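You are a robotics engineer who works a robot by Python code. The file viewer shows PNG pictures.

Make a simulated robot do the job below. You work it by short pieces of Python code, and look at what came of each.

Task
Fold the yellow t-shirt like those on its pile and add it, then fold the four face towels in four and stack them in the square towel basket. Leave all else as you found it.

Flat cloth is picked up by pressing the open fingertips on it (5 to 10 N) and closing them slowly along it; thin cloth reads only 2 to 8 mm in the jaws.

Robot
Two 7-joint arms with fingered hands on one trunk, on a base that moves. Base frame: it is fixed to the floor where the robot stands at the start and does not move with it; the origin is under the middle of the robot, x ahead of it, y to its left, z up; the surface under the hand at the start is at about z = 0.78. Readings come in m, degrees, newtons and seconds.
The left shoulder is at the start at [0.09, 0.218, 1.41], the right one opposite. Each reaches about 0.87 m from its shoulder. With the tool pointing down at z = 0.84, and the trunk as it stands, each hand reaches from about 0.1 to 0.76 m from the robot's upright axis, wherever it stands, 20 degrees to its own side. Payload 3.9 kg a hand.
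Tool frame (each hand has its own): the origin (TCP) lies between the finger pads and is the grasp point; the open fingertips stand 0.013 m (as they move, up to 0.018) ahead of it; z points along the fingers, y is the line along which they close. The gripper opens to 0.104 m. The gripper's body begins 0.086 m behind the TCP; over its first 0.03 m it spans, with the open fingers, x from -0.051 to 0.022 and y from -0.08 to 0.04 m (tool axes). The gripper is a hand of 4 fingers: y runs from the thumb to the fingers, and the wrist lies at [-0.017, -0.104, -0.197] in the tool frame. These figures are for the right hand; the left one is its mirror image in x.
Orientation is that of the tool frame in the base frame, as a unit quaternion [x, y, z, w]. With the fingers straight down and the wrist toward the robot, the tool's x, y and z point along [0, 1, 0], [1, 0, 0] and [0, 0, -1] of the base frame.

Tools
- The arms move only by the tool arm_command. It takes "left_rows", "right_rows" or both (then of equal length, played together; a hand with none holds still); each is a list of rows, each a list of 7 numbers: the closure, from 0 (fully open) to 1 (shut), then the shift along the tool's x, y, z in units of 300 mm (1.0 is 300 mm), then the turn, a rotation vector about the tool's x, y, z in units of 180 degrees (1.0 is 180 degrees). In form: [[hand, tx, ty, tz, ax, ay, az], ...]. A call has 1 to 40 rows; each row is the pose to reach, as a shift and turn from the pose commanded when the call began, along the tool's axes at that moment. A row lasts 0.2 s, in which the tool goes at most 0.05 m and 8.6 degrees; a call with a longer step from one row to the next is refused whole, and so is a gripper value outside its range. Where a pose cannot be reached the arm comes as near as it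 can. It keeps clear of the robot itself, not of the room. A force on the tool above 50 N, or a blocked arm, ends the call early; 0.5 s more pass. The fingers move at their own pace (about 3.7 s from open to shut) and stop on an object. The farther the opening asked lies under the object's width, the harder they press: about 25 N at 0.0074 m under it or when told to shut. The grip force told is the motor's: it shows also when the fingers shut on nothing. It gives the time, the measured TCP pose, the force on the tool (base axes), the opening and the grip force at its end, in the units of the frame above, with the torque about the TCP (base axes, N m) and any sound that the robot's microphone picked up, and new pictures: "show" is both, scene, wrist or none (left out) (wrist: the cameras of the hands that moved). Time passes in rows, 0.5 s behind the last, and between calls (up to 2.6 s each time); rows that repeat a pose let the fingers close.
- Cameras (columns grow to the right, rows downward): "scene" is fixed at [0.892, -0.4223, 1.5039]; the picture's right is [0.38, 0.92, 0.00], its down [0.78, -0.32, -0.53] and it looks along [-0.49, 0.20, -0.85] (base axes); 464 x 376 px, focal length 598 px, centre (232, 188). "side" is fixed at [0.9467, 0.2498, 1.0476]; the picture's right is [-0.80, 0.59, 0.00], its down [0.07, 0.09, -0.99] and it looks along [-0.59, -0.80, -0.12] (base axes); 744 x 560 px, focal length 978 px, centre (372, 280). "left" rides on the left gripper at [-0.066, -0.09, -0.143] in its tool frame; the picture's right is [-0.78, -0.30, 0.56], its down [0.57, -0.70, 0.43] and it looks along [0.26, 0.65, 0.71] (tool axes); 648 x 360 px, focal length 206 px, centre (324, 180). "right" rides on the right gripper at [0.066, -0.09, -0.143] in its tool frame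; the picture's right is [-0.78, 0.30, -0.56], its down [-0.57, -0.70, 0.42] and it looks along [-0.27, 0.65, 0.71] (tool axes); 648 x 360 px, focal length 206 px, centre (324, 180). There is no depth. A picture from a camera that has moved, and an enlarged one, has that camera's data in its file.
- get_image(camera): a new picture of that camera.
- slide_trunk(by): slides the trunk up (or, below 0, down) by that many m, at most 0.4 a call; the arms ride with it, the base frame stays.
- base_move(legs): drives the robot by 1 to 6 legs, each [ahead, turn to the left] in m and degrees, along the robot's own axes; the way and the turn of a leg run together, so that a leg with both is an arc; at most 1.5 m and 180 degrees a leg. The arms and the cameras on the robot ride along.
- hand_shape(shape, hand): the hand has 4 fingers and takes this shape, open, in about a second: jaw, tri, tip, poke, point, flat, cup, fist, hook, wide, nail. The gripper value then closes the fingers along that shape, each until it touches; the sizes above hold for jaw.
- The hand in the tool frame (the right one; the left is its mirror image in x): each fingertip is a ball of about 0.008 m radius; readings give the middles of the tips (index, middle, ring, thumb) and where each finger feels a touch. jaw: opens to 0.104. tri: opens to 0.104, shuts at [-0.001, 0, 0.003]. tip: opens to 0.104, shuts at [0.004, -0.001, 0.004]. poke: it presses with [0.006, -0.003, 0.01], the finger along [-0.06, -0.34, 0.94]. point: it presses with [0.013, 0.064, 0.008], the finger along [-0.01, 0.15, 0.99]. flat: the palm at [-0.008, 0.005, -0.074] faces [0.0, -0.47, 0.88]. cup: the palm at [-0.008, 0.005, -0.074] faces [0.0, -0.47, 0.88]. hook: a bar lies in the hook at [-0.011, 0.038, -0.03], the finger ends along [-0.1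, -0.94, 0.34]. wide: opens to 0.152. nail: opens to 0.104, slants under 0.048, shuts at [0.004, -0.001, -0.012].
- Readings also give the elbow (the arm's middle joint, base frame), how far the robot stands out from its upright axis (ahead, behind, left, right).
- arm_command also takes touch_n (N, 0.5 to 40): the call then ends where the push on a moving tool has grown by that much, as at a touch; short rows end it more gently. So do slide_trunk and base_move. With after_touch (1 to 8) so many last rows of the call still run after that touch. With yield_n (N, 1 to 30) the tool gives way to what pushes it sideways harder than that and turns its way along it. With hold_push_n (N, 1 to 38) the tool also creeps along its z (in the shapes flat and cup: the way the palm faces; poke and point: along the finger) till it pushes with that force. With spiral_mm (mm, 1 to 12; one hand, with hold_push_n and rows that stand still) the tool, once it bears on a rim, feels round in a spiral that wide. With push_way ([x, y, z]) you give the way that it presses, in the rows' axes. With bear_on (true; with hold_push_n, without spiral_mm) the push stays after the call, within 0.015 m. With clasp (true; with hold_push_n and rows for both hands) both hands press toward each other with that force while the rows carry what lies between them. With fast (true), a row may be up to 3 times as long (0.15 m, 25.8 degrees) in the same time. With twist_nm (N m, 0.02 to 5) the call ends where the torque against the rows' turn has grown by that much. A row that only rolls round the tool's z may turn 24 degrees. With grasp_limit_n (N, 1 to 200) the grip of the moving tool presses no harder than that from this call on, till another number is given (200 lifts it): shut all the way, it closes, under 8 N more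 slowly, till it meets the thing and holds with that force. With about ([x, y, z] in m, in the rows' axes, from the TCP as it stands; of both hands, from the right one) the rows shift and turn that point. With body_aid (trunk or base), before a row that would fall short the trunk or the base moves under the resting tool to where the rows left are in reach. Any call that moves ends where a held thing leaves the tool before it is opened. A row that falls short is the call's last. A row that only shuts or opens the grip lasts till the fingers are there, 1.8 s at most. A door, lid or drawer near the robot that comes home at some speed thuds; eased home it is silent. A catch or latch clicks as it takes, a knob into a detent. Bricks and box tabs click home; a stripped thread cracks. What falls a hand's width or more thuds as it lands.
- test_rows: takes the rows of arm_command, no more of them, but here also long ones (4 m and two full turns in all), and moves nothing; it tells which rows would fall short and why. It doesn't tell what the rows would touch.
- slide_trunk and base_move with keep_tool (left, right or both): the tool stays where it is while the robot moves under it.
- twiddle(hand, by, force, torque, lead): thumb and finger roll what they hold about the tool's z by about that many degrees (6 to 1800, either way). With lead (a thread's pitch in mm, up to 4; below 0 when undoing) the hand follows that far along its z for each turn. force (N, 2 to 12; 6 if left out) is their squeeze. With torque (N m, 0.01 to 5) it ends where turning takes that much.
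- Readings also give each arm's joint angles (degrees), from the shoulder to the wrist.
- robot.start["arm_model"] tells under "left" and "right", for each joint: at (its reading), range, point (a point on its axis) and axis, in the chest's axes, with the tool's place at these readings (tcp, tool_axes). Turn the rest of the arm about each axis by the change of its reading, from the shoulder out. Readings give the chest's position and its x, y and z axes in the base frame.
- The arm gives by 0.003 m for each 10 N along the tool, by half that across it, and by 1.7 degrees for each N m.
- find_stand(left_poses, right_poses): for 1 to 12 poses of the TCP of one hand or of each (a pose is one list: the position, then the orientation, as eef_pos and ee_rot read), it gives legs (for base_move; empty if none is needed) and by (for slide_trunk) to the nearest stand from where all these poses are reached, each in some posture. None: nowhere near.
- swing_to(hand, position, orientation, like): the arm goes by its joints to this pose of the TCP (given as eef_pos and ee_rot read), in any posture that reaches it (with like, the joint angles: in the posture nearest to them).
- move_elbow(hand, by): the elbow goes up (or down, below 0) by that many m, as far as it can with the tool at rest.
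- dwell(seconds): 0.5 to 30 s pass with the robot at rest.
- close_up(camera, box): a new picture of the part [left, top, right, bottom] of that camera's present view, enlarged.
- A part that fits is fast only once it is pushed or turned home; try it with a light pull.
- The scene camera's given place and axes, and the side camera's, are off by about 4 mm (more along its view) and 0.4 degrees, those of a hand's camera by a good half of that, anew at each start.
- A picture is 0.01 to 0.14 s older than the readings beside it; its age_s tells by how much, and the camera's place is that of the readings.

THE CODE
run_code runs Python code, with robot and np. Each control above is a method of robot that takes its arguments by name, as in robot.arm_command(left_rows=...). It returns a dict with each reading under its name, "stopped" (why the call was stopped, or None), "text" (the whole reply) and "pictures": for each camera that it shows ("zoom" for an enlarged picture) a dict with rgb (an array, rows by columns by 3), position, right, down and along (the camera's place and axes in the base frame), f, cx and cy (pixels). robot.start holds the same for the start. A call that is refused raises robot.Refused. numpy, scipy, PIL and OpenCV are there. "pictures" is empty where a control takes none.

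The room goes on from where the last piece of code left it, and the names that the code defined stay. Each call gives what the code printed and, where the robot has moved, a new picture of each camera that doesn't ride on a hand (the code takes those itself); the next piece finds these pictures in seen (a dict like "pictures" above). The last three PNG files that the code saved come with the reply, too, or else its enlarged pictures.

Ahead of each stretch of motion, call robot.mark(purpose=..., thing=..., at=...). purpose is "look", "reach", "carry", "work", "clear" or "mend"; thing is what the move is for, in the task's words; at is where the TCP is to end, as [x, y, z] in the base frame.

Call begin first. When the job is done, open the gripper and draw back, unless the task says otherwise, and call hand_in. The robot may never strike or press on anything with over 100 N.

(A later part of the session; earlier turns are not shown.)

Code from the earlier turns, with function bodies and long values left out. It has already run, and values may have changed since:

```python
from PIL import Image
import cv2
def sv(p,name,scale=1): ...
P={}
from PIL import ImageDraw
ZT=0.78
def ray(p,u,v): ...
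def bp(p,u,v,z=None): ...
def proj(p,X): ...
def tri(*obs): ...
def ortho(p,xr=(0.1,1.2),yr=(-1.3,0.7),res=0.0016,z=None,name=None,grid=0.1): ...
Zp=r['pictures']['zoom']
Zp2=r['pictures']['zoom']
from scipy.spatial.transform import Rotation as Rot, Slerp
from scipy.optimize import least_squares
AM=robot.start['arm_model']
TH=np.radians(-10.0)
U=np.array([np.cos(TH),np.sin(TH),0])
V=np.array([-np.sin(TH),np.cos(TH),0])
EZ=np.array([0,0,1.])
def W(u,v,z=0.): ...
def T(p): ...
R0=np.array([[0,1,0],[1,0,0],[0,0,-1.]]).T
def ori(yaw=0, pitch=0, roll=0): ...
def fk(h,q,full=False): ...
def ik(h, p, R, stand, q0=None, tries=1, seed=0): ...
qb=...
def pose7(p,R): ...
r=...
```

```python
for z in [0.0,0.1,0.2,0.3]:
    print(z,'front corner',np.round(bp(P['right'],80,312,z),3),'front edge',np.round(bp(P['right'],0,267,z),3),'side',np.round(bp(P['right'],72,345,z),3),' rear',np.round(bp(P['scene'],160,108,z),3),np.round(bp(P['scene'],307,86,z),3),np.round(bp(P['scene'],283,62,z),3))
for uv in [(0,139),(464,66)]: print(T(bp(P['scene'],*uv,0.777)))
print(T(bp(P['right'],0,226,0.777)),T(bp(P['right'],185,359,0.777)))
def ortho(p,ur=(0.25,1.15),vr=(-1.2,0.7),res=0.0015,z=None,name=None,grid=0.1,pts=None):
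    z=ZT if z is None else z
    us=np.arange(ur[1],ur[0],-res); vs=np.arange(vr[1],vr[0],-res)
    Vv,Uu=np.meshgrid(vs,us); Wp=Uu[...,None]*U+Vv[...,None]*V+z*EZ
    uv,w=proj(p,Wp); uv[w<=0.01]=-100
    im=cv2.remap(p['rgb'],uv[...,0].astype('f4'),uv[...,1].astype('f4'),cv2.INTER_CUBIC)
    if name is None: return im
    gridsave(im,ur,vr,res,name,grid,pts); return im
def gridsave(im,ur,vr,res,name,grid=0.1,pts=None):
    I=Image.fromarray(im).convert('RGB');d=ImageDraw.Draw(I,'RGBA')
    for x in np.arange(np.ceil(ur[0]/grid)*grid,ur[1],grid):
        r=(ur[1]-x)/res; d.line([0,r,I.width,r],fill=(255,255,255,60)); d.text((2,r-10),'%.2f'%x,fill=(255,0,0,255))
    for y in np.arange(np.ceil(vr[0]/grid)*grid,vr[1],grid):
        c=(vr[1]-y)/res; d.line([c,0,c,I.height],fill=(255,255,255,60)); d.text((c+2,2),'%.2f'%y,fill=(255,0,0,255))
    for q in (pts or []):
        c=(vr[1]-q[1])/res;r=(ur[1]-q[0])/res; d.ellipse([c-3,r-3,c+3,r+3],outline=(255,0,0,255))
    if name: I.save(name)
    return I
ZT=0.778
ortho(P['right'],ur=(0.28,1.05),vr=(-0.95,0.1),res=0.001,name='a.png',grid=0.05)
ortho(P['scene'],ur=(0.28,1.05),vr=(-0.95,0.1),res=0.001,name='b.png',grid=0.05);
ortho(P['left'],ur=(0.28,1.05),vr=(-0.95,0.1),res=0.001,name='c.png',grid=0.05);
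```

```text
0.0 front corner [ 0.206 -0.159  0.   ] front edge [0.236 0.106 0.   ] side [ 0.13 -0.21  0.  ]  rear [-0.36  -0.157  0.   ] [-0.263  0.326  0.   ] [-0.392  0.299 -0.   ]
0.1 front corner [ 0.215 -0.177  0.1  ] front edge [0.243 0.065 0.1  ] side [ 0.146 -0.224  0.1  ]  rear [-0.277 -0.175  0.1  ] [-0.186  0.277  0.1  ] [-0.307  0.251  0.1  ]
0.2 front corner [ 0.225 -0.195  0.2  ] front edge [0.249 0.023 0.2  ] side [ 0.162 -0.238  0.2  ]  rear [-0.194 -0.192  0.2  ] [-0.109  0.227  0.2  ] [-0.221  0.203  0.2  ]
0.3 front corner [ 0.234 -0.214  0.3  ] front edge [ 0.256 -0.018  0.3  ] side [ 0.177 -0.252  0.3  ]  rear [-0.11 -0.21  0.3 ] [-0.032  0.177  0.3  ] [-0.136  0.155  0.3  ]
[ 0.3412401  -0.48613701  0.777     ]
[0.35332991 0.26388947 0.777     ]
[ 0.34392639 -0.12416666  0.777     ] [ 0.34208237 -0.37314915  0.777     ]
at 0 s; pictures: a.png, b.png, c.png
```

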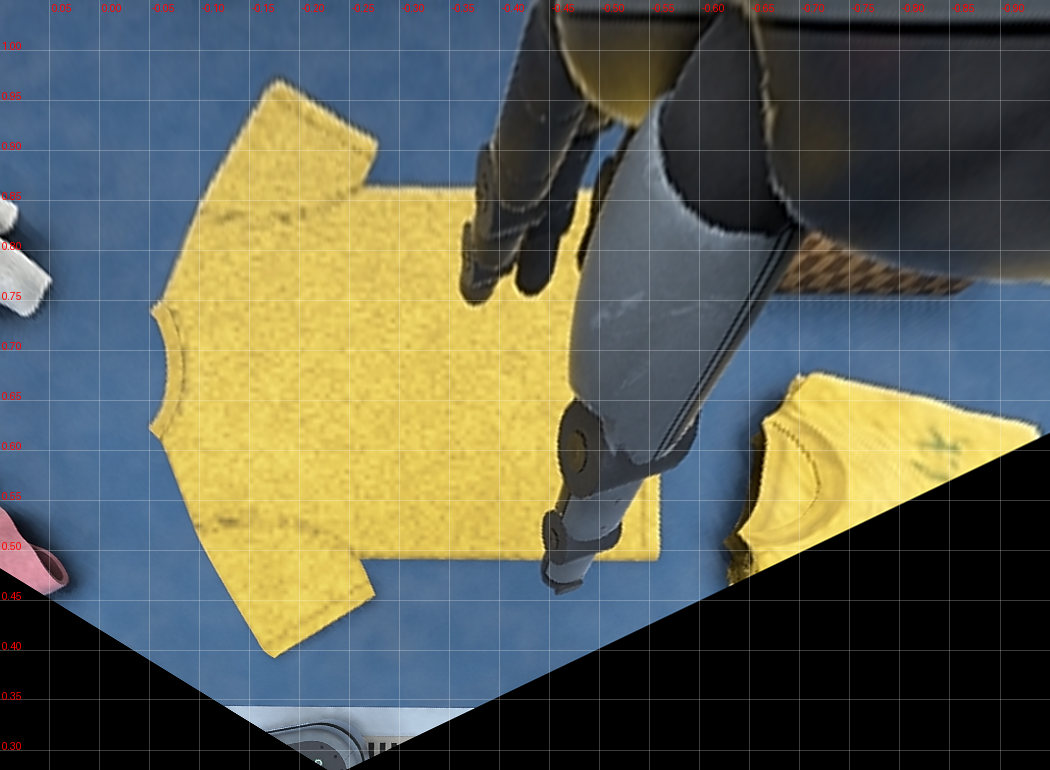

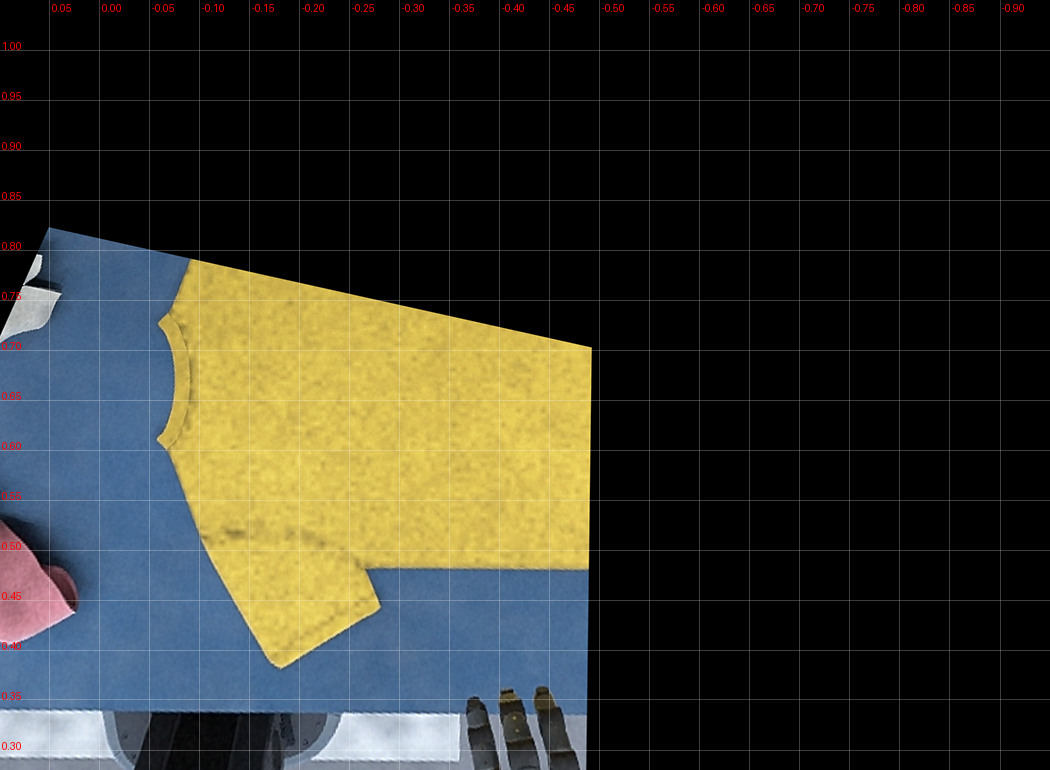

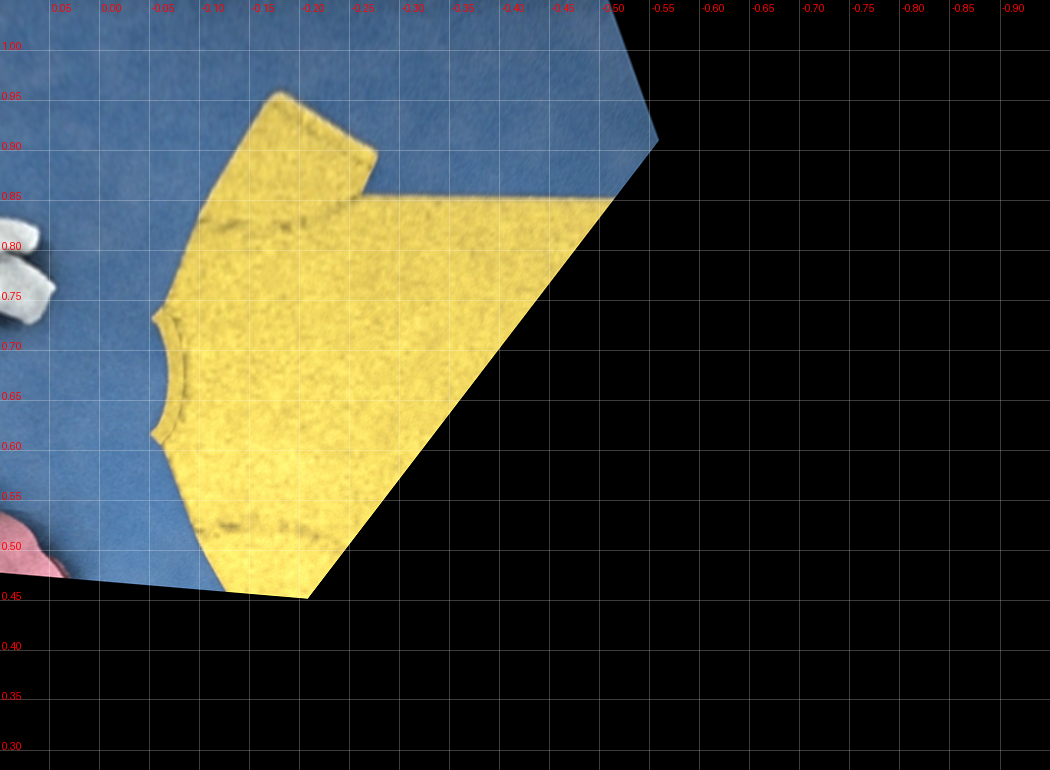

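```python
S=dict(robot.start)
def upd(r,pr=True):
    global S
    for k,v in r.items():
        if k not in('pictures',): S[k]=v
    if pr: brief(r)
    return r
def brief(r):
    s='t=%.1f stop=%s'%(r.get('t',0),r.get('stopped'))
    for h in ['left','right']:
        if h+'_eef_pos' in r:
            s+='\n %s uvz=%s F=%s w=%.4f g=%.1f q=%s'%(h[0],np.round(T(r[h+'_eef_pos']),4),np.round(r[h+'_force'],1),r[h+'_width'],r[h+'_grasp_force'],np.round(r[h+'_joint angles']).astype(int))
    print(s)
def cur(h): return np.array(S[h+'_eef_pos'],float),Rot.from_quat(S[h+'_ee_rot'])
def stand():
    b=S['robot x, y, heading'];return (S['chest position'][0],S['chest position'][1],b[2],S['chest position'][2])
def pic(c): return robot.get_image(camera=c)['pictures'][c]
robot.mark(purpose='reach',thing='yellow t-shirt',at=W(0.425,-0.2,0.79).tolist())
r=upd(robot.base_move(legs=[[0,-78]]));print(r['text'])
pl=pic('left');pr_=pic('right');sv(pl,'a.png',2);sv(pr_,'b.png',2)
```

```text
t=3.8 stop=None
 l uvz=[ 0.1246 -0.5943  1.0819] F=[0.2 0.1 0. ] w=0.1037 g=0.0 q=[  74   19  -70   72 -139   74 -108]
 r uvz=[-0.2458 -0.5387  1.005 ] F=[ 0.   0.1 -0.1] w=0.1037 g=0.1 q=[-40 104 -15 114 -14 -11 110]
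t: 3.8
left_eef_pos: [0.0195, -0.6069, 1.0819]
left_ee_rot: [0.994, 0.111, 0.002, -0.002]
left_force: [0.2, 0.1, 0.0]
left_torque: [-0.02, 0.03, -0.01]
left_width: 0.1037
left_grasp_force: 0.0
left_shape: jaw
left_fingertips: [[-0.0119, 0.0586, 0.0032], [0.0102, 0.0599, 0.004], [0.0358, 0.0599, 0.0], [0.0001, -0.0594, 0.0004]]
left_joint angles: [74.1, 18.6, -69.6, 71.6, -139.4, 73.7, -108.5]
left_elbow: [0.2949, -0.3148, 1.3369]
right_eef_pos: [-0.3356, -0.4878, 1.005]
right_ee_rot: [0.994, 0.112, 0.004, 0.0]
right_force: [0.0, 0.1, -0.1]
right_torque: [0.0, 0.0, -0.01]
right_width: 0.1037
right_grasp_force: 0.1
right_shape: jaw
right_fingertips: [[0.0112, 0.0583, 0.0032], [-0.0106, 0.0603, 0.0038], [-0.0348, 0.0596, -0.0007], [0.0011, -0.0597, 0.0011]]
right_joint angles: [-39.9, 103.8, -15.2, 113.9, -14.1, -10.6, 110.5]
right_elbow: [-0.482, -0.172, 1.449]
trunk travel left (down, up): [-0.848, 0.092]
robot x, y, heading: [-0.002, -0.0011, -77.6]
stands out: [0.67, 0.24, 0.3, 0.57]
chest position: [0.0002, -0.0006, 1.3954]
chest axes: [[0.2171, -0.9761, -0.0004], [0.9761, 0.2171, -0.0002], [0.0003, -0.0003, 1.0]]
at 4 s; pictures: scene, side, a.png, b.png
```

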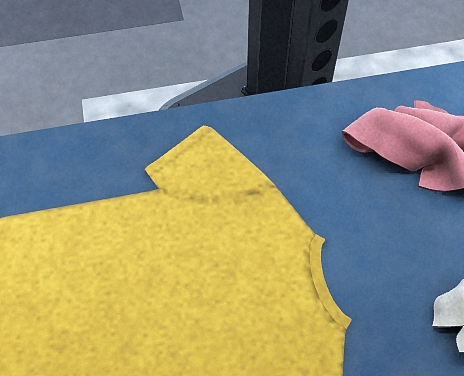

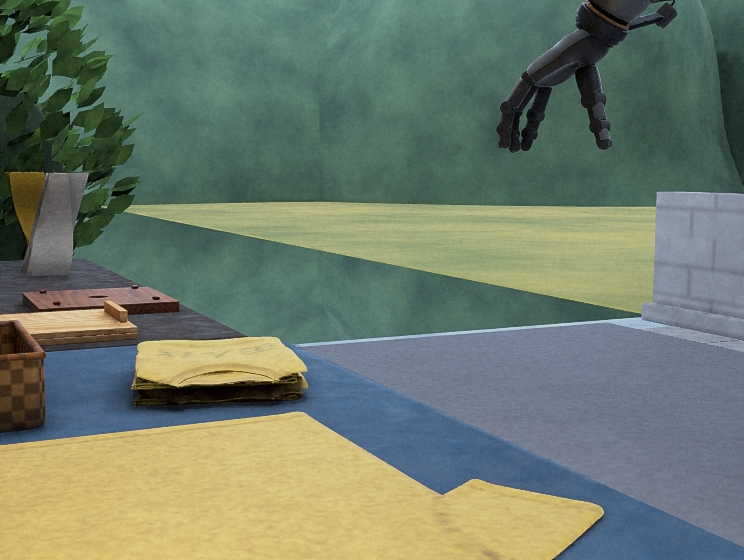

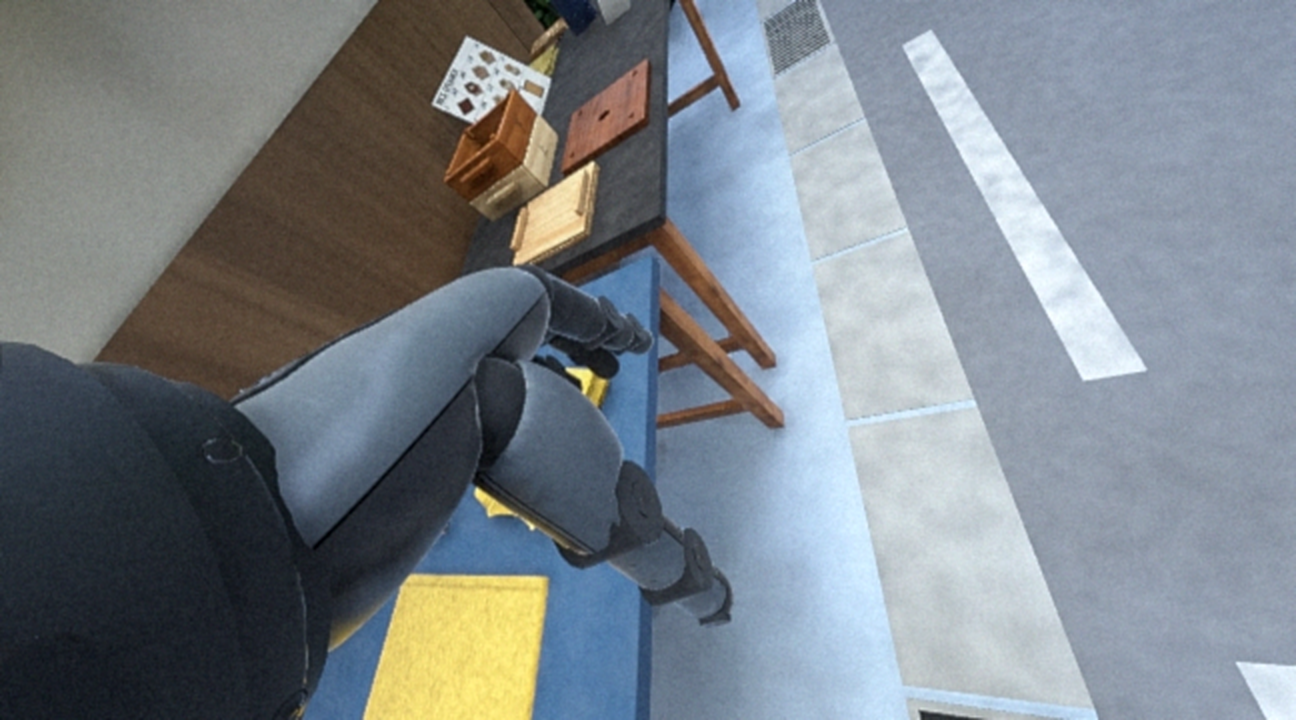

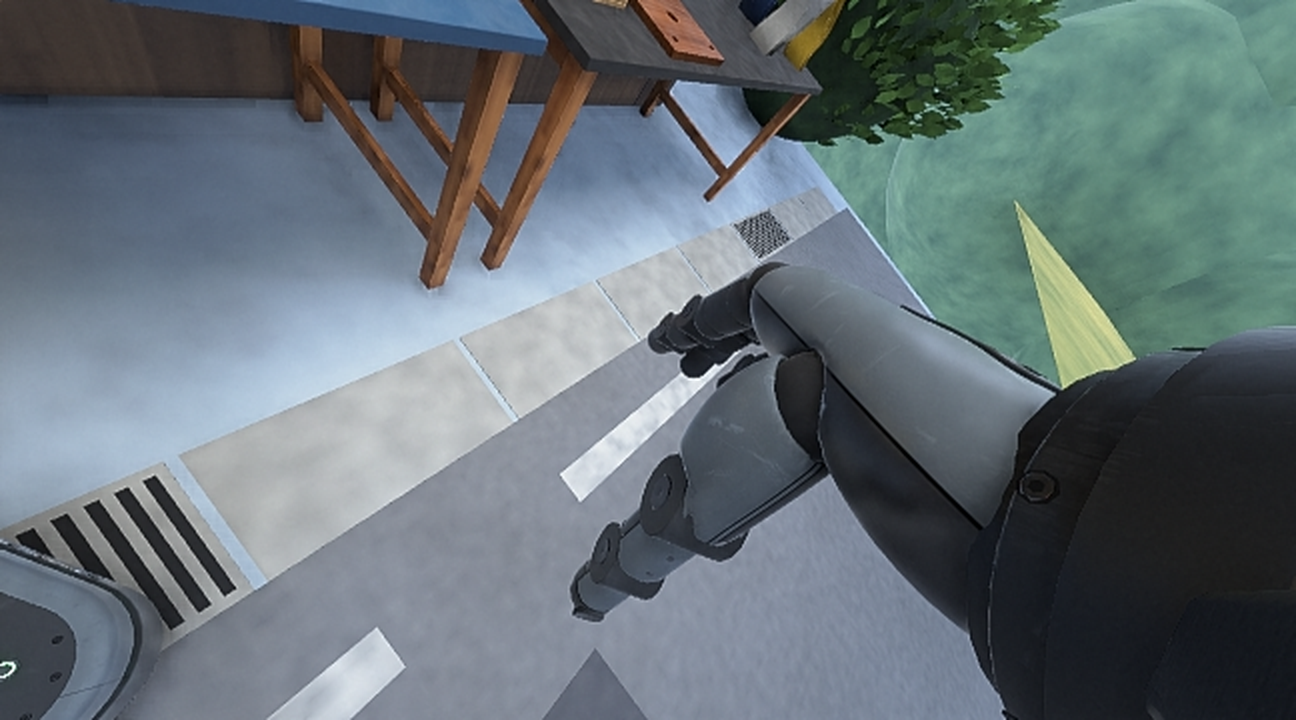

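```python
print(T(bp(pr_,432/2,288/2,0)),T(bp(pl,775/2,425/2,0)),T(bp(pl,653/2,252/2,ZT)))
r=upd(robot.base_move(legs=[[0.40,0],[0,67.6]]));print(S['robot x, y, heading'],T(S['chest position']))
pl=pic('left');pr_=pic('right');sv(pr_,'a.png',2)
ortho(pl,ur=(0.28,1.15),vr=(-1.1,0.2),res=0.001,name='b.png',grid=0.05);ortho(pr_,ur=(0.28,1.15),vr=(-1.1,0.2),res=0.001,name='c.png',grid=0.05);
```

```text
[ 0.3622027  -1.01032582  0.        ] [ 0.39290495 -1.00219048  0.        ] [ 0.33542589 -1.06372849  0.778     ]
t=9.4 stop=None
 l uvz=[ 0.7454 -0.4852  1.0818] F=[-0.4  0.2  0. ] w=0.1037 g=0.1 q=[  74   19  -70   72 -139   74 -108]
 r uvz=[ 0.5481 -0.8032  1.005 ] F=[0.  0.1 0. ] w=0.1037 g=0.1 q=[-40 104 -15 114 -14 -11 110]
[0.0838, -0.3823, -10.7] [ 0.15074851 -0.36486593  1.3955    ]
at 9 s; pictures: scene, side, a.png, b.png, c.png
```

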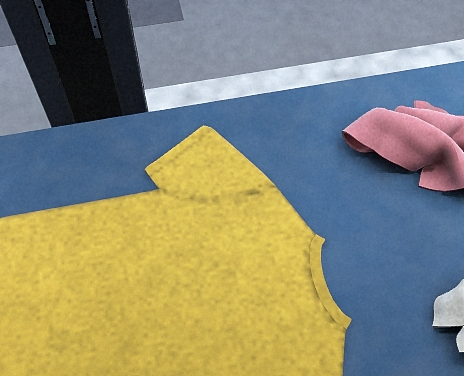

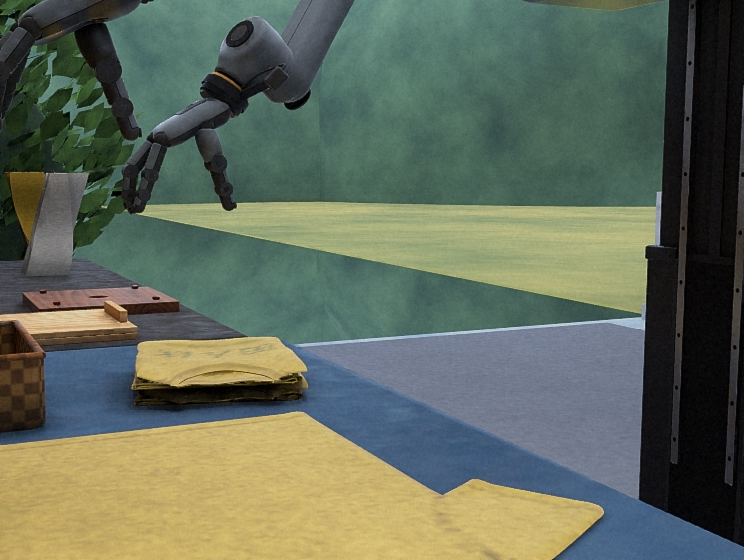

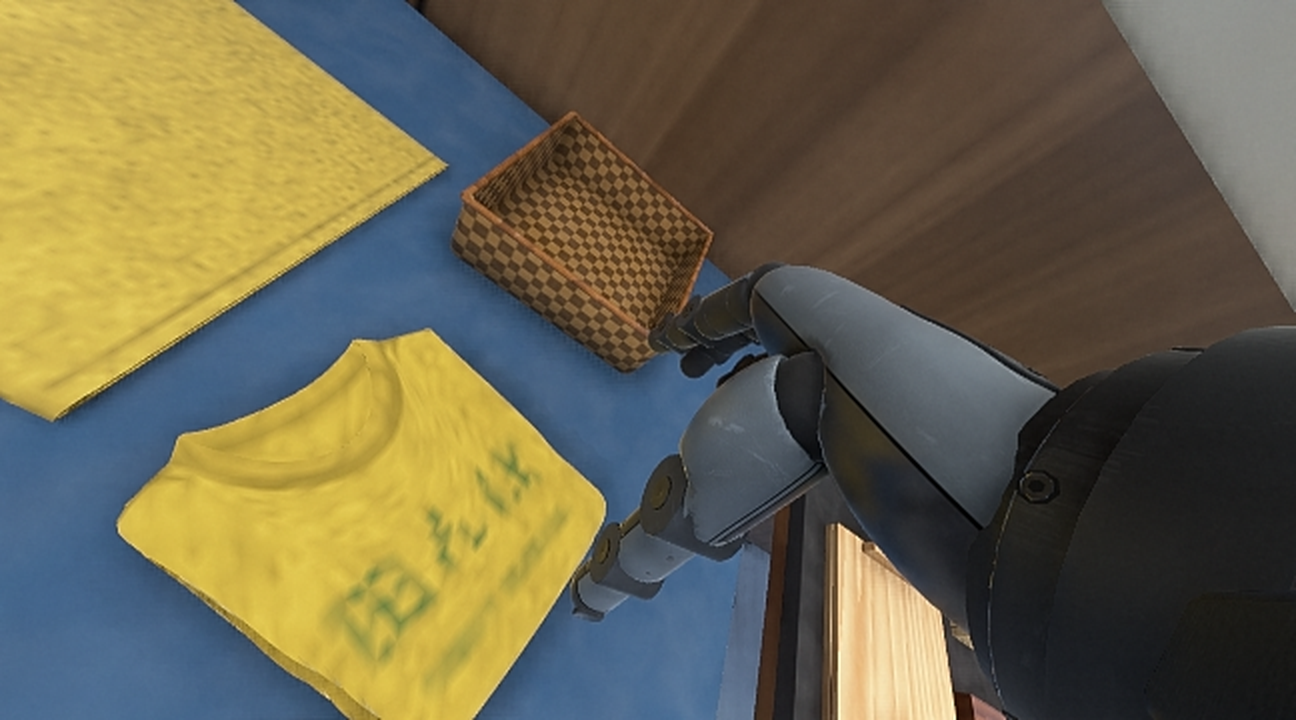

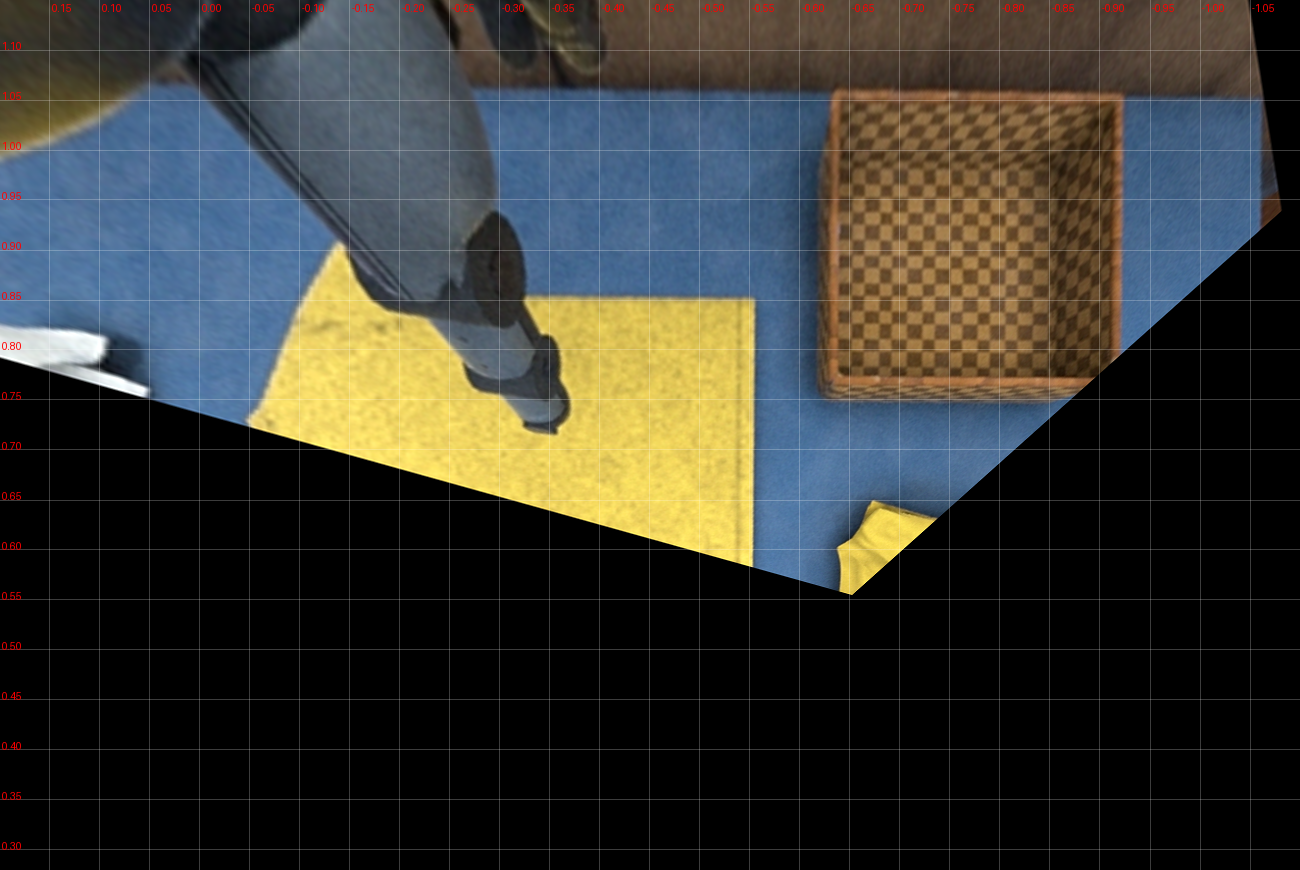

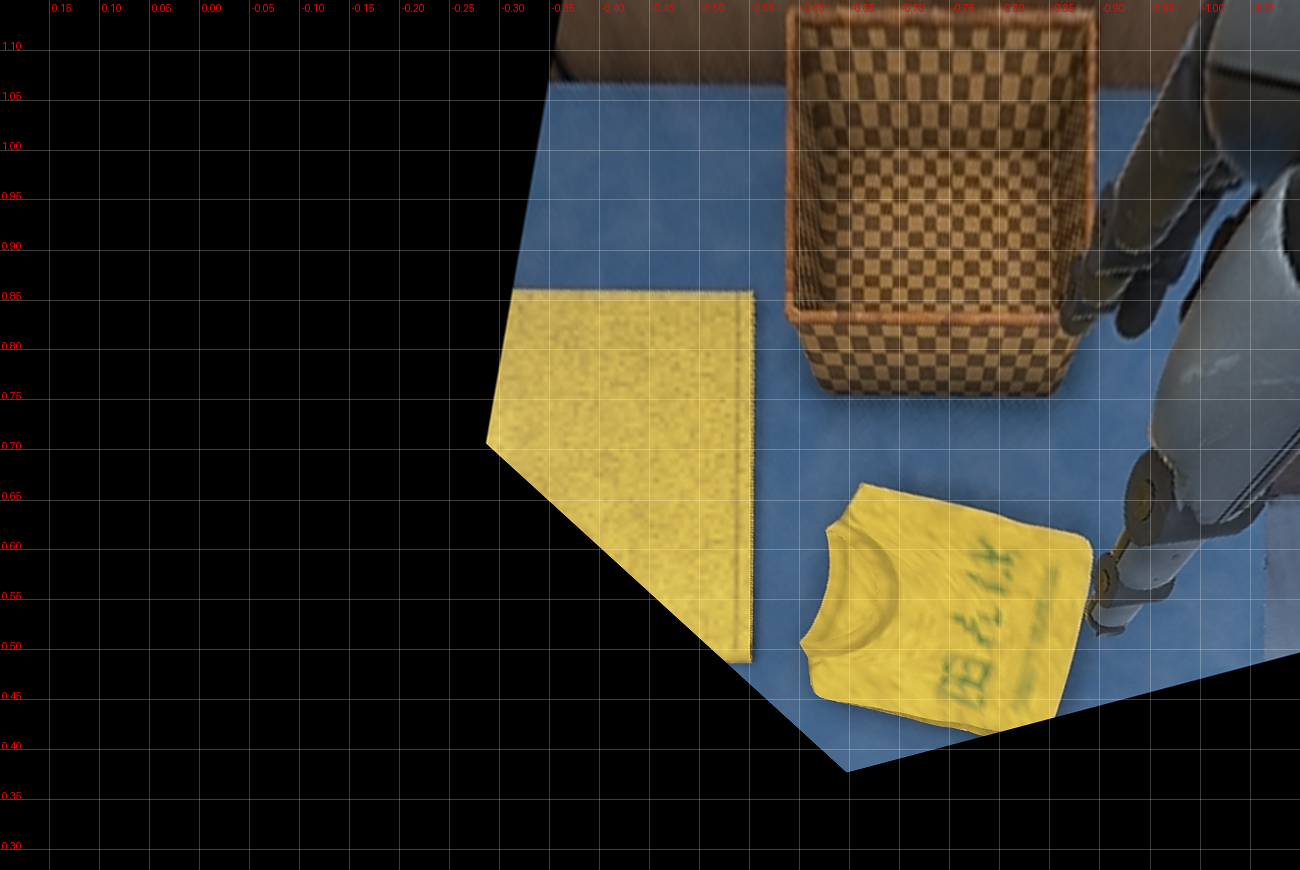

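```python
PILE_R=pr_; BASK_L=pl
st=stand()
qn=[58,19,-55,36,39,-41,37]
for cz in [1.3,1.22,1.17]:
    s=(st[0],st[1],st[2],cz);print('cz',cz)
    for h,u,v,z,yaw,pit in [('left',.43,-.21,.79,20,0),('left',.58,-.21,.93,0,0),('left',.74,-.21,.80,-20,-30),('left',.925,-.21,.79,-20,0),('left',.61,-.21,.8,20,30),
                        ('right',.51,-.53,.79,0,0),('right',.65,-.53,.80,0,-30),('right',.84,-.53,.79,0,0),('right',.70,-.53,.80,0,30)]:
        e,q=ik(h,W(u,v,z),ori(yaw,pit),s,q0=qn,tries=4)
        print(h,u,v,yaw,pit,round(e,2),np.round(q).astype(int),np.round(fk(h,q,True)[2][3]+[0,0,cz],2))
```

```text
cz 1.3
left 0.43 -0.21 20 0 0.0 [-41  22 -42 117 -46 -56  74] [-0.12  0.3   1.08]
left 0.58 -0.21 0 0 0.0 [ -7  39 -38 133  -3 -77  52] [0.06 0.39 1.06]
left 0.74 -0.21 -20 -30 0.0 [ 47  31 -63  66  57 -65  23] [0.3  0.32 1.14]
left 0.925 -0.21 -20 0 2.81 [ 62  14 -85  21  90 -21   0] [0.34 0.22 1.17]
left 0.61 -0.21 20 30 0.0 [ -9  27 -50  91 -65 -62 106] [0.04 0.33 1.03]
right 0.51 -0.53 0 0 0.0 [  6  59 -72 118 -20 -57  92] [ 0.1  -0.45  1.13]
right 0.65 -0.53 0 -30 0.0 [ 50  50 -84  94  57 -58  64] [ 0.29 -0.39  1.19]
right 0.84 -0.53 0 0 0.0 [ 40  25 -58  56  20 -40  54] [ 0.28 -0.3   1.11]
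right 0.7 -0.53 0 30 0.0 [ -4  24 -35  82 -68 -26  99] [ 0.07 -0.33  1.03]
cz 1.22
left 0.43 -0.21 20 0 0.0 [-43  24 -44 133 -44 -66  66] [-0.13  0.3   1.01]
left 0.58 -0.21 0 0 0.0 [ -8  15 -28 140  -9 -93  28] [0.05 0.28 0.94]
left 0.74 -0.21 -20 -30 0.0 [ 52  41 -65  81  63 -71  29] [0.31 0.36 1.1 ]
left 0.925 -0.21 -20 0 0.0 [ 61  20 -63  31  68 -34   3] [0.35 0.25 1.1 ]
left 0.61 -0.21 20 30 0.0 [-16  24 -43 107 -63 -61  90] [0.01 0.32 0.95]
right 0.51 -0.53 0 0 0.0 [-23  36 -40 131 -17 -64  50] [-0.03 -0.37  0.99]
right 0.65 -0.53 0 -30 0.0 [ 62  58 -89 106  65 -61  67] [ 0.3  -0.41  1.17]
right 0.84 -0.53 0 0 0.0 [ 43  35 -59  74  26 -51  56] [ 0.29 -0.34  1.06]
right 0.7 -0.53 0 30 0.0 [ -5  29 -37 100 -46 -36  77] [ 0.07 -0.35  0.96]
cz 1.17
left 0.43 -0.21 20 0 0.0 [-44  23 -46 141 -45 -73  60] [-0.13  0.29  0.97]
left 0.58 -0.21 0 0 0.0 [  -3   -2  -24  141  -17 -103   14] [0.08 0.2  0.88]
left 0.74 -0.21 -20 -30 0.0 [ 57  47 -67  87  69 -74  31] [0.32 0.37 1.09]
left 0.925 -0.21 -20 0 0.0 [ 59  28 -56  48  58 -42  11] [0.34 0.29 1.06]
left 0.61 -0.21 20 30 0.0 [-13  28 -46 117 -57 -69  84] [0.02 0.34 0.91]
right 0.51 -0.53 0 0 0.0 [-27  26 -35 139 -16 -71  37] [-0.05 -0.33  0.92]
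right 0.65 -0.53 0 -30 0.0 [ 68  63 -88 112  70 -64  67] [ 0.3  -0.42  1.16]
right 0.84 -0.53 0 0 0.0 [ 37  30 -42  79  22 -61  45] [ 0.27 -0.33  0.98]
right 0.7 -0.53 0 30 0.0 [ -4  32 -37 110 -36 -42  69] [ 0.07 -0.36  0.92]
at 9 s; pictures: none, as the robot has not moved
```

```python
from scipy.interpolate import PchipInterpolator, CubicSpline
CL={'left':0.0,'right':0.0}
def cw(w): return float(np.clip(1-w/0.104,0,1))
def torows(h,poses):
    p0,R0_=cur(h);out=[]
    for p,R,c in poses:
        out.append([float(np.clip(c,0,1))]+list(map(float,R0_.inv().apply(p-p0)/0.3))+list(map(float,(R0_.inv()*R).as_rotvec()/np.pi)))
    return out
def curve(h,wps,ts=None):
    p0,R0_=cur(h);ps=[p0]+[np.asarray(w[0],float) for w in wps];Rs=[R0_];cs=[CL[h]]
    for w in wps:
        Rs.append(w[1] if w[1] is not None else Rs[-1]);cs.append(w[2] if len(w)>2 and w[2] is not None else cs[-1])
    return np.array(ps),Rs,np.array(cs)
def plan(d,step=0.035,ang=7.0,nmin=2,hold=0,ease=True):
    cv={h:curve(h,w) for h,w in d.items()};m=len(next(iter(d.values())))
    seg=np.zeros(m)+0.3
    for ps,Rs,cs in cv.values():
        for i in range(m): seg[i]=max(seg[i],np.linalg.norm(ps[i+1]-ps[i])/step,np.degrees((Rs[i].inv()*Rs[i+1]).magnitude())/ang)
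    ts=np.r_[0,np.cumsum(seg)];n=max(nmin,int(np.ceil(ts[-1]))+(1 if ease else 0))
    while True:
        k=np.ones(n)
        if ease and n>2: k[0]=k[-1]=0.5
        tt=np.minimum(np.cumsum(k)/k.sum()*ts[-1],ts[-1]);out={};ok=True
        for h,(ps,Rs,cs) in cv.items():
            pp=(W3(PchipInterpolator(ts,np.array([T(p) for p in ps]))(tt)));RR=Slerp(ts,Rot.concatenate(Rs))(tt);cc=np.interp(tt,ts,cs)
            out[h]=[(pp[i],RR[i],cc[i]) for i in range(n)];out[h]+=[out[h][-1]]*hold
            a=[(ps[0],Rs[0])]+out[h]
            for i in range(n):
                if np.linalg.norm(a[i+1][0]-a[i][0])>min(0.049,step*1.3) or np.degrees((a[i][1].inv()*a[i+1][1]).magnitude())>8.4: ok=False
        if ok: return out
        n+=1
def W3(a): a=np.asarray(a); return a[:,0:1]*U+a[:,1:2]*V+a[:,2:3]*EZ
def test(pl_):
    r=robot.test_rows(**{h+'_rows':torows(h,p[:40]) for h,p in pl_.items()});return r['text']
def run(pl_,pr=True,**kw):
    n=len(next(iter(pl_.values())));r=None
    for i in range(0,n,40):
        r=robot.arm_command(**{h+'_rows':torows(h,p[i:i+40]) for h,p in pl_.items()},**kw);upd(r,False)
        for h,p in pl_.items(): CL[h]=p[i:i+40][-1][2]
        if r['stopped']: break
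    if pr:
        brief(r)
        for h,p in pl_.items():
            e=np.linalg.norm(cur(h)[0]-p[-1][0]);ea=np.degrees((cur(h)[1].inv()*p[-1][1]).magnitude())
            if e>0.003 or ea>1.5: print('  off',h,np.round(T(cur(h)[0]-p[-1][0]),4),round(ea,1))
    return r
def go(left=None,right=None,step=0.035,ang=7.0,nmin=2,hold=0,ease=True,pr=True,**kw):
    d={h:w for h,w in (('left',left),('right',right)) if w is not None}
    return run(plan(d,step,ang,nmin,hold,ease),pr=pr,**kw)
def swing(h,p,R,like=None):
    kw={} if like is None else {'like':list(map(float,like))}
    return upd(robot.swing_to(hand=h,position=list(map(float,p)),orientation=list(map(float,R.as_quat())),**kw))
def mark(purpose,thing,at): robot.mark(purpose=purpose,thing=thing,at=list(map(float,at)))
pL=W(0.42,-0.185,0.95);RL=ori(-14,3);pR=W(0.505,-0.535,0.95);RR=ori(45,3)
s=stand();eL,qL=ik('left',pL,RL,s,q0=qn,tries=3);eR,qR=ik('right',pR,RR,s,q0=qn,tries=3);print(eL,np.round(qL),eR,np.round(qR))
mark('reach','yellow t-shirt',pL);swing('left',pL,RL,qL)
mark('reach','yellow t-shirt',pR);swing('right',pR,RR,qR)
pl=pic('left');pr_=pic('right');sv(pl,'a.png',2);sv(pr_,'b.png',2)
```

```text
9.529154782529306e-05 [-24.  73. -56. 135. -36. -45.  85.] 7.958344280352246e-05 [-14.  64. -42. 132.  23. -34.  14.]
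t=13.5 stop=None
 l uvz=[ 0.4195 -0.1857  0.95  ] F=[0.  0.3 0.1] w=0.1037 g=0.0 q=[-26  71 -54 135 -36 -45  83]
 r uvz=[ 0.548  -0.803   1.0053] F=[0.2 0.1 0. ] w=0.1037 g=0.1 q=[-40 104 -16 114 -14 -11 111]
t=15.9 stop=None
 l uvz=[ 0.4198 -0.1851  0.9499] F=[0.1 0.1 0. ] w=0.1037 g=0.1 q=[-26  71 -54 135 -36 -45  83]
 r uvz=[ 0.5042 -0.5349  0.95  ] F=[-0.3 -0.1  0.2] w=0.1037 g=0.1 q=[-14  64 -42 132  23 -34  14]
at 16 s; pictures: scene, side, a.png, b.png
```

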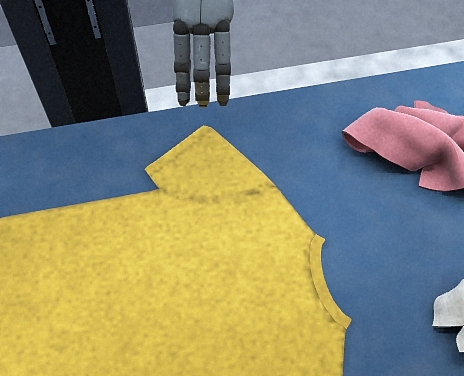

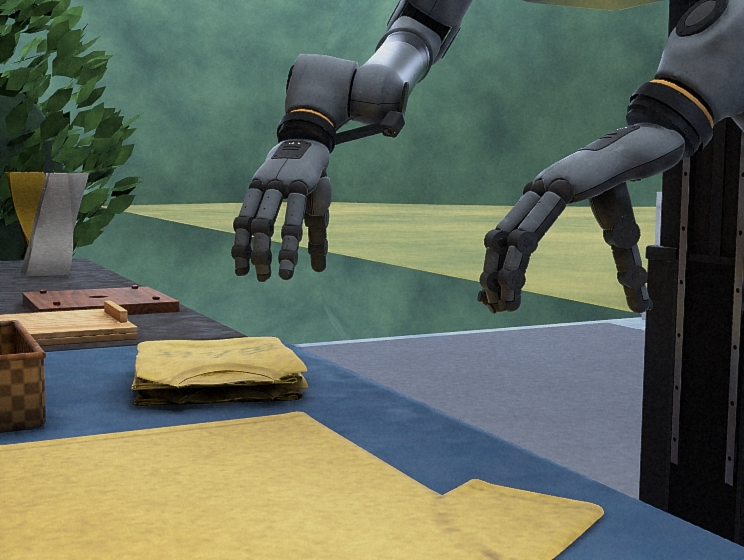

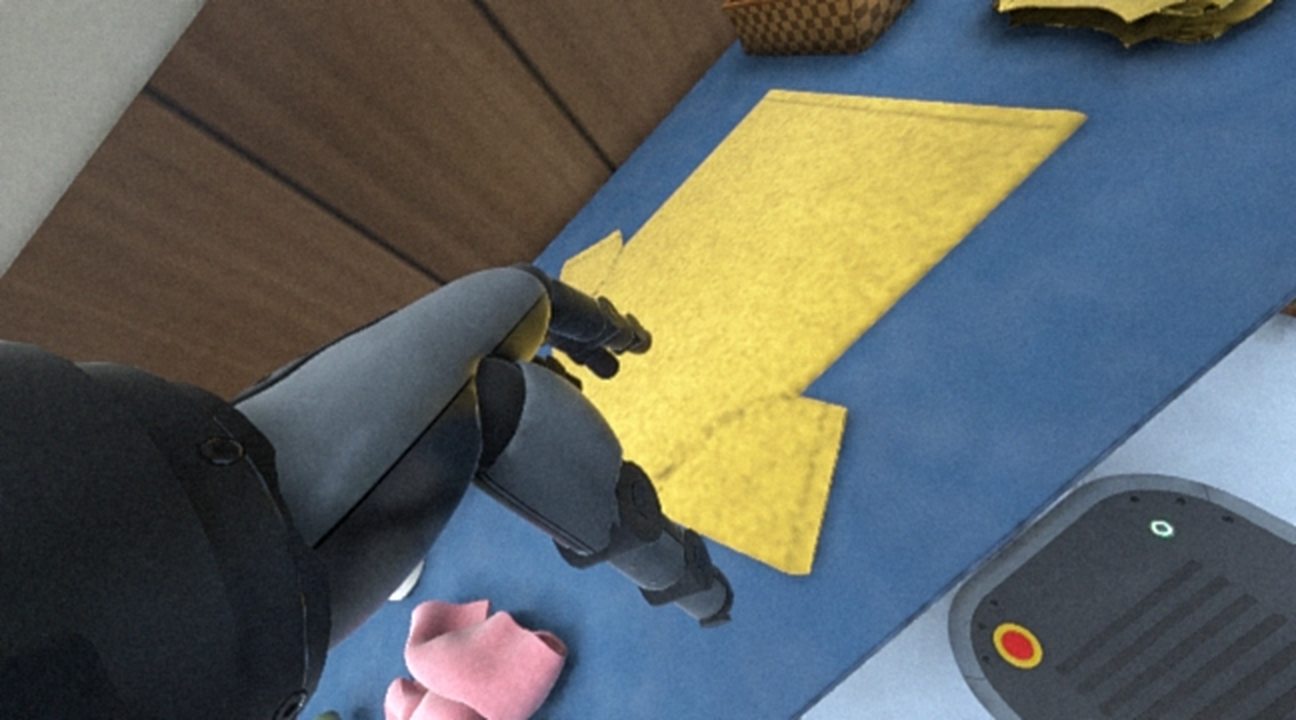

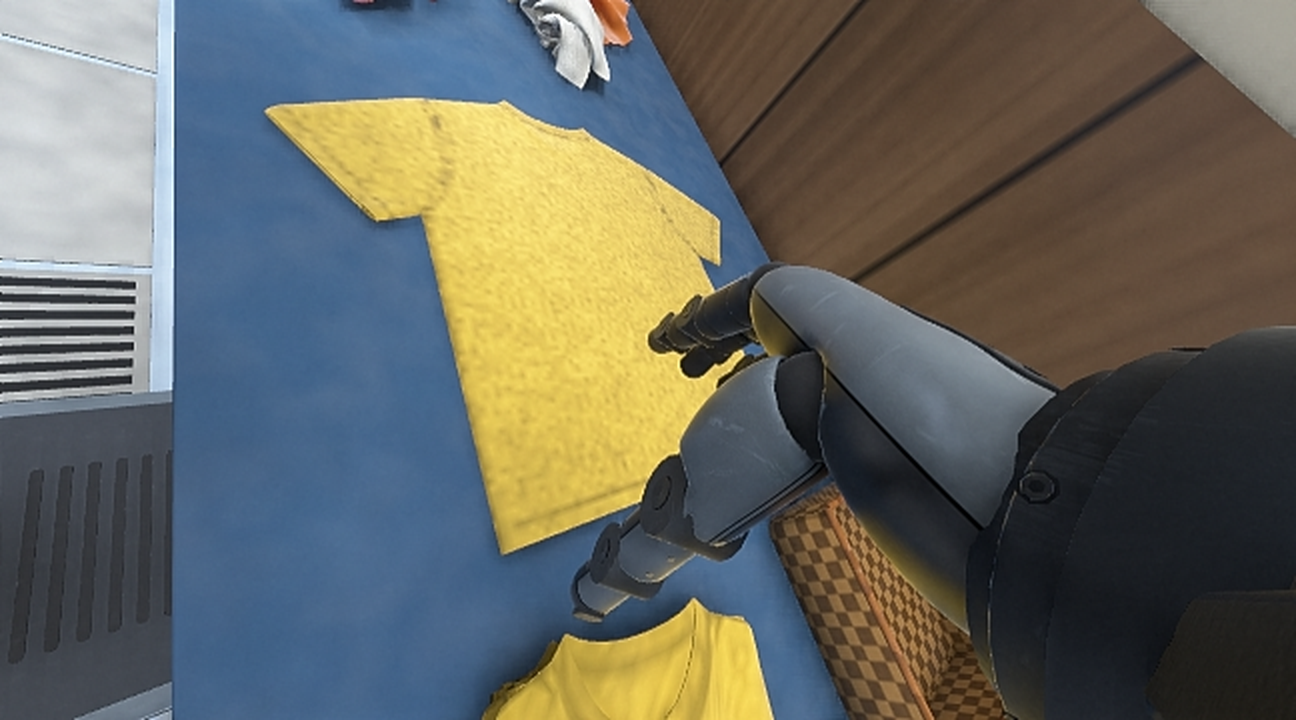

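```python
for n,a,b in [('sleeve tip',(808,573),(265,109)),('sleeve bot',(847,408),(376,221)),('armpit',(802,395),(423,216)),('hem near',(1087,117),(503,554))]:
    X,e=tri((pl,a[0]/2,a[1]/2),(pr_,b[0]/2,b[1]/2));print(n,np.round(T(X),4),e,np.round(T(bp(pl,a[0]/2,a[1]/2,0.779)),4),np.round(T(bp(pr_,b[0]/2,b[1]/2,0.779)),4))
mark('reach','yellow t-shirt',W(0.412,-0.182,0.80))
upd(robot.slide_trunk(by=-0.07))
```

```text
sleeve tip [ 0.3937 -0.1714  0.781 ] [array([-4.3, -3.5]), array([-4.9,  0.2])] [ 0.3879 -0.1726  0.779 ] [ 0.3998 -0.1655  0.779 ]
sleeve bot [ 0.4553 -0.273   0.7794] [array([-3.8, -2.3]), array([-4.,  1.])] [ 0.4489 -0.2738  0.779 ] [ 0.4614 -0.2694  0.779 ]
armpit [ 0.4918 -0.2597  0.7775] [array([-4.2, -2.7]), array([-4.4,  1.4])] [ 0.482  -0.2604  0.779 ] [ 0.4993 -0.2563  0.779 ]
hem near [ 0.4901 -0.5553  0.7744] [array([-5.2, -0.9]), array([-4.5,  2.8])] [ 0.4805 -0.5496  0.779 ] [ 0.4952 -0.5542  0.779 ]
t=17.3 stop=None
 l uvz=[ 0.42   -0.1852  0.8807] F=[-0.2  0.3 -0.1] w=0.1037 g=0.1 q=[-26  72 -54 135 -36 -45  83]
 r uvz=[ 0.5051 -0.5354  0.8807] F=[0.  0.  0.1] w=0.1037 g=0.0 q=[-14  65 -42 132  23 -34  14]
at 17 s; pictures: scene, side
```

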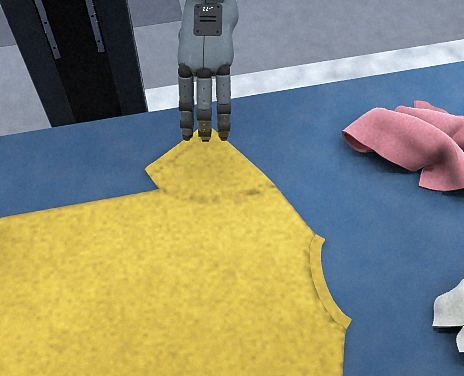

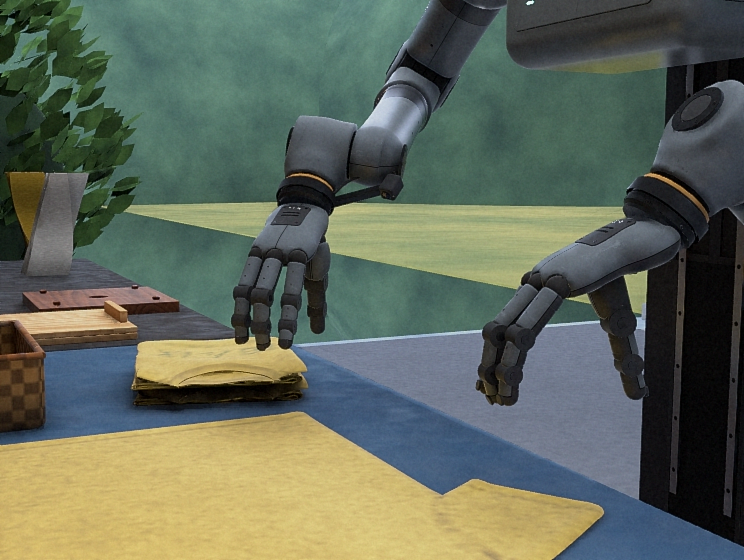

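```python
def yv(R):
    y=R.apply([0,1,0]);y[2]=0;return y/np.linalg.norm(y)
def tips(h):
    p,R=cur(h);return p+R.apply(np.array(S[h+'_fingertips']))
def show(h,name,pts=(),scale=2,p=None):
    p=p or pic(h);I=Image.fromarray(p['rgb']).resize((p['rgb'].shape[1]*scale,p['rgb'].shape[0]*scale),Image.LANCZOS);d=ImageDraw.Draw(I)
    hs=[h] if h in('left','right') else ['left','right']
    for hh in hs:
        for t in tips(hh):
            uv,w=proj(p,t);uv=uv*scale;d.ellipse([uv[0]-3,uv[1]-3,uv[0]+3,uv[1]+3],outline='red')
    for t in pts:
        uv,w=proj(p,t);uv=uv*scale;d.line([uv[0]-4,uv[1],uv[0]+4,uv[1]],fill='magenta');d.line([uv[0],uv[1]-4,uv[0],uv[1]+4],fill='magenta')
    I.save(name);return p
A=W(0.388,-0.172,0);H=W(0.494,-0.555,0)
gL=A+yv(RL)*0.026;gR=H+yv(RR)*0.026
go(left=[(gL+0.818*EZ,RL,cw(0.04))],right=[(gR+0.818*EZ,RR,cw(0.04))],nmin=12)
print(S['left_fingertips'],S['right_fingertips'])
dn=lambda h:[np.r_[t[:2],0.779] for t in tips(h)]
pl=show('left','a.png',dn('left'));pr_=show('right','b.png',dn('right'))
```

```text
t=20.1 stop=None
 l uvz=[ 0.4131 -0.1783  0.8173] F=[-0.2  0.1  0.1] w=0.0396 g=0.0 q=[-26  64 -55 122 -42 -38  86]
 r uvz=[ 0.5124 -0.5366  0.8172] F=[-0.3  0.  -0.1] w=0.0392 g=0.1 q=[-11  57 -46 120  21 -29  10]
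[[-0.0091, 0.0253, 0.0026], [0.0104, 0.0255, 0.0033], [0.0321, 0.0282, 0.0004], [-0.0002, -0.027, 0.003]] [[0.0087, 0.025, 0.0029], [-0.0104, 0.0255, 0.0026], [-0.0318, 0.0279, 0.0], [0.0, -0.0266, 0.0026]]
at 20 s; pictures: scene, side, a.png, b.png
```

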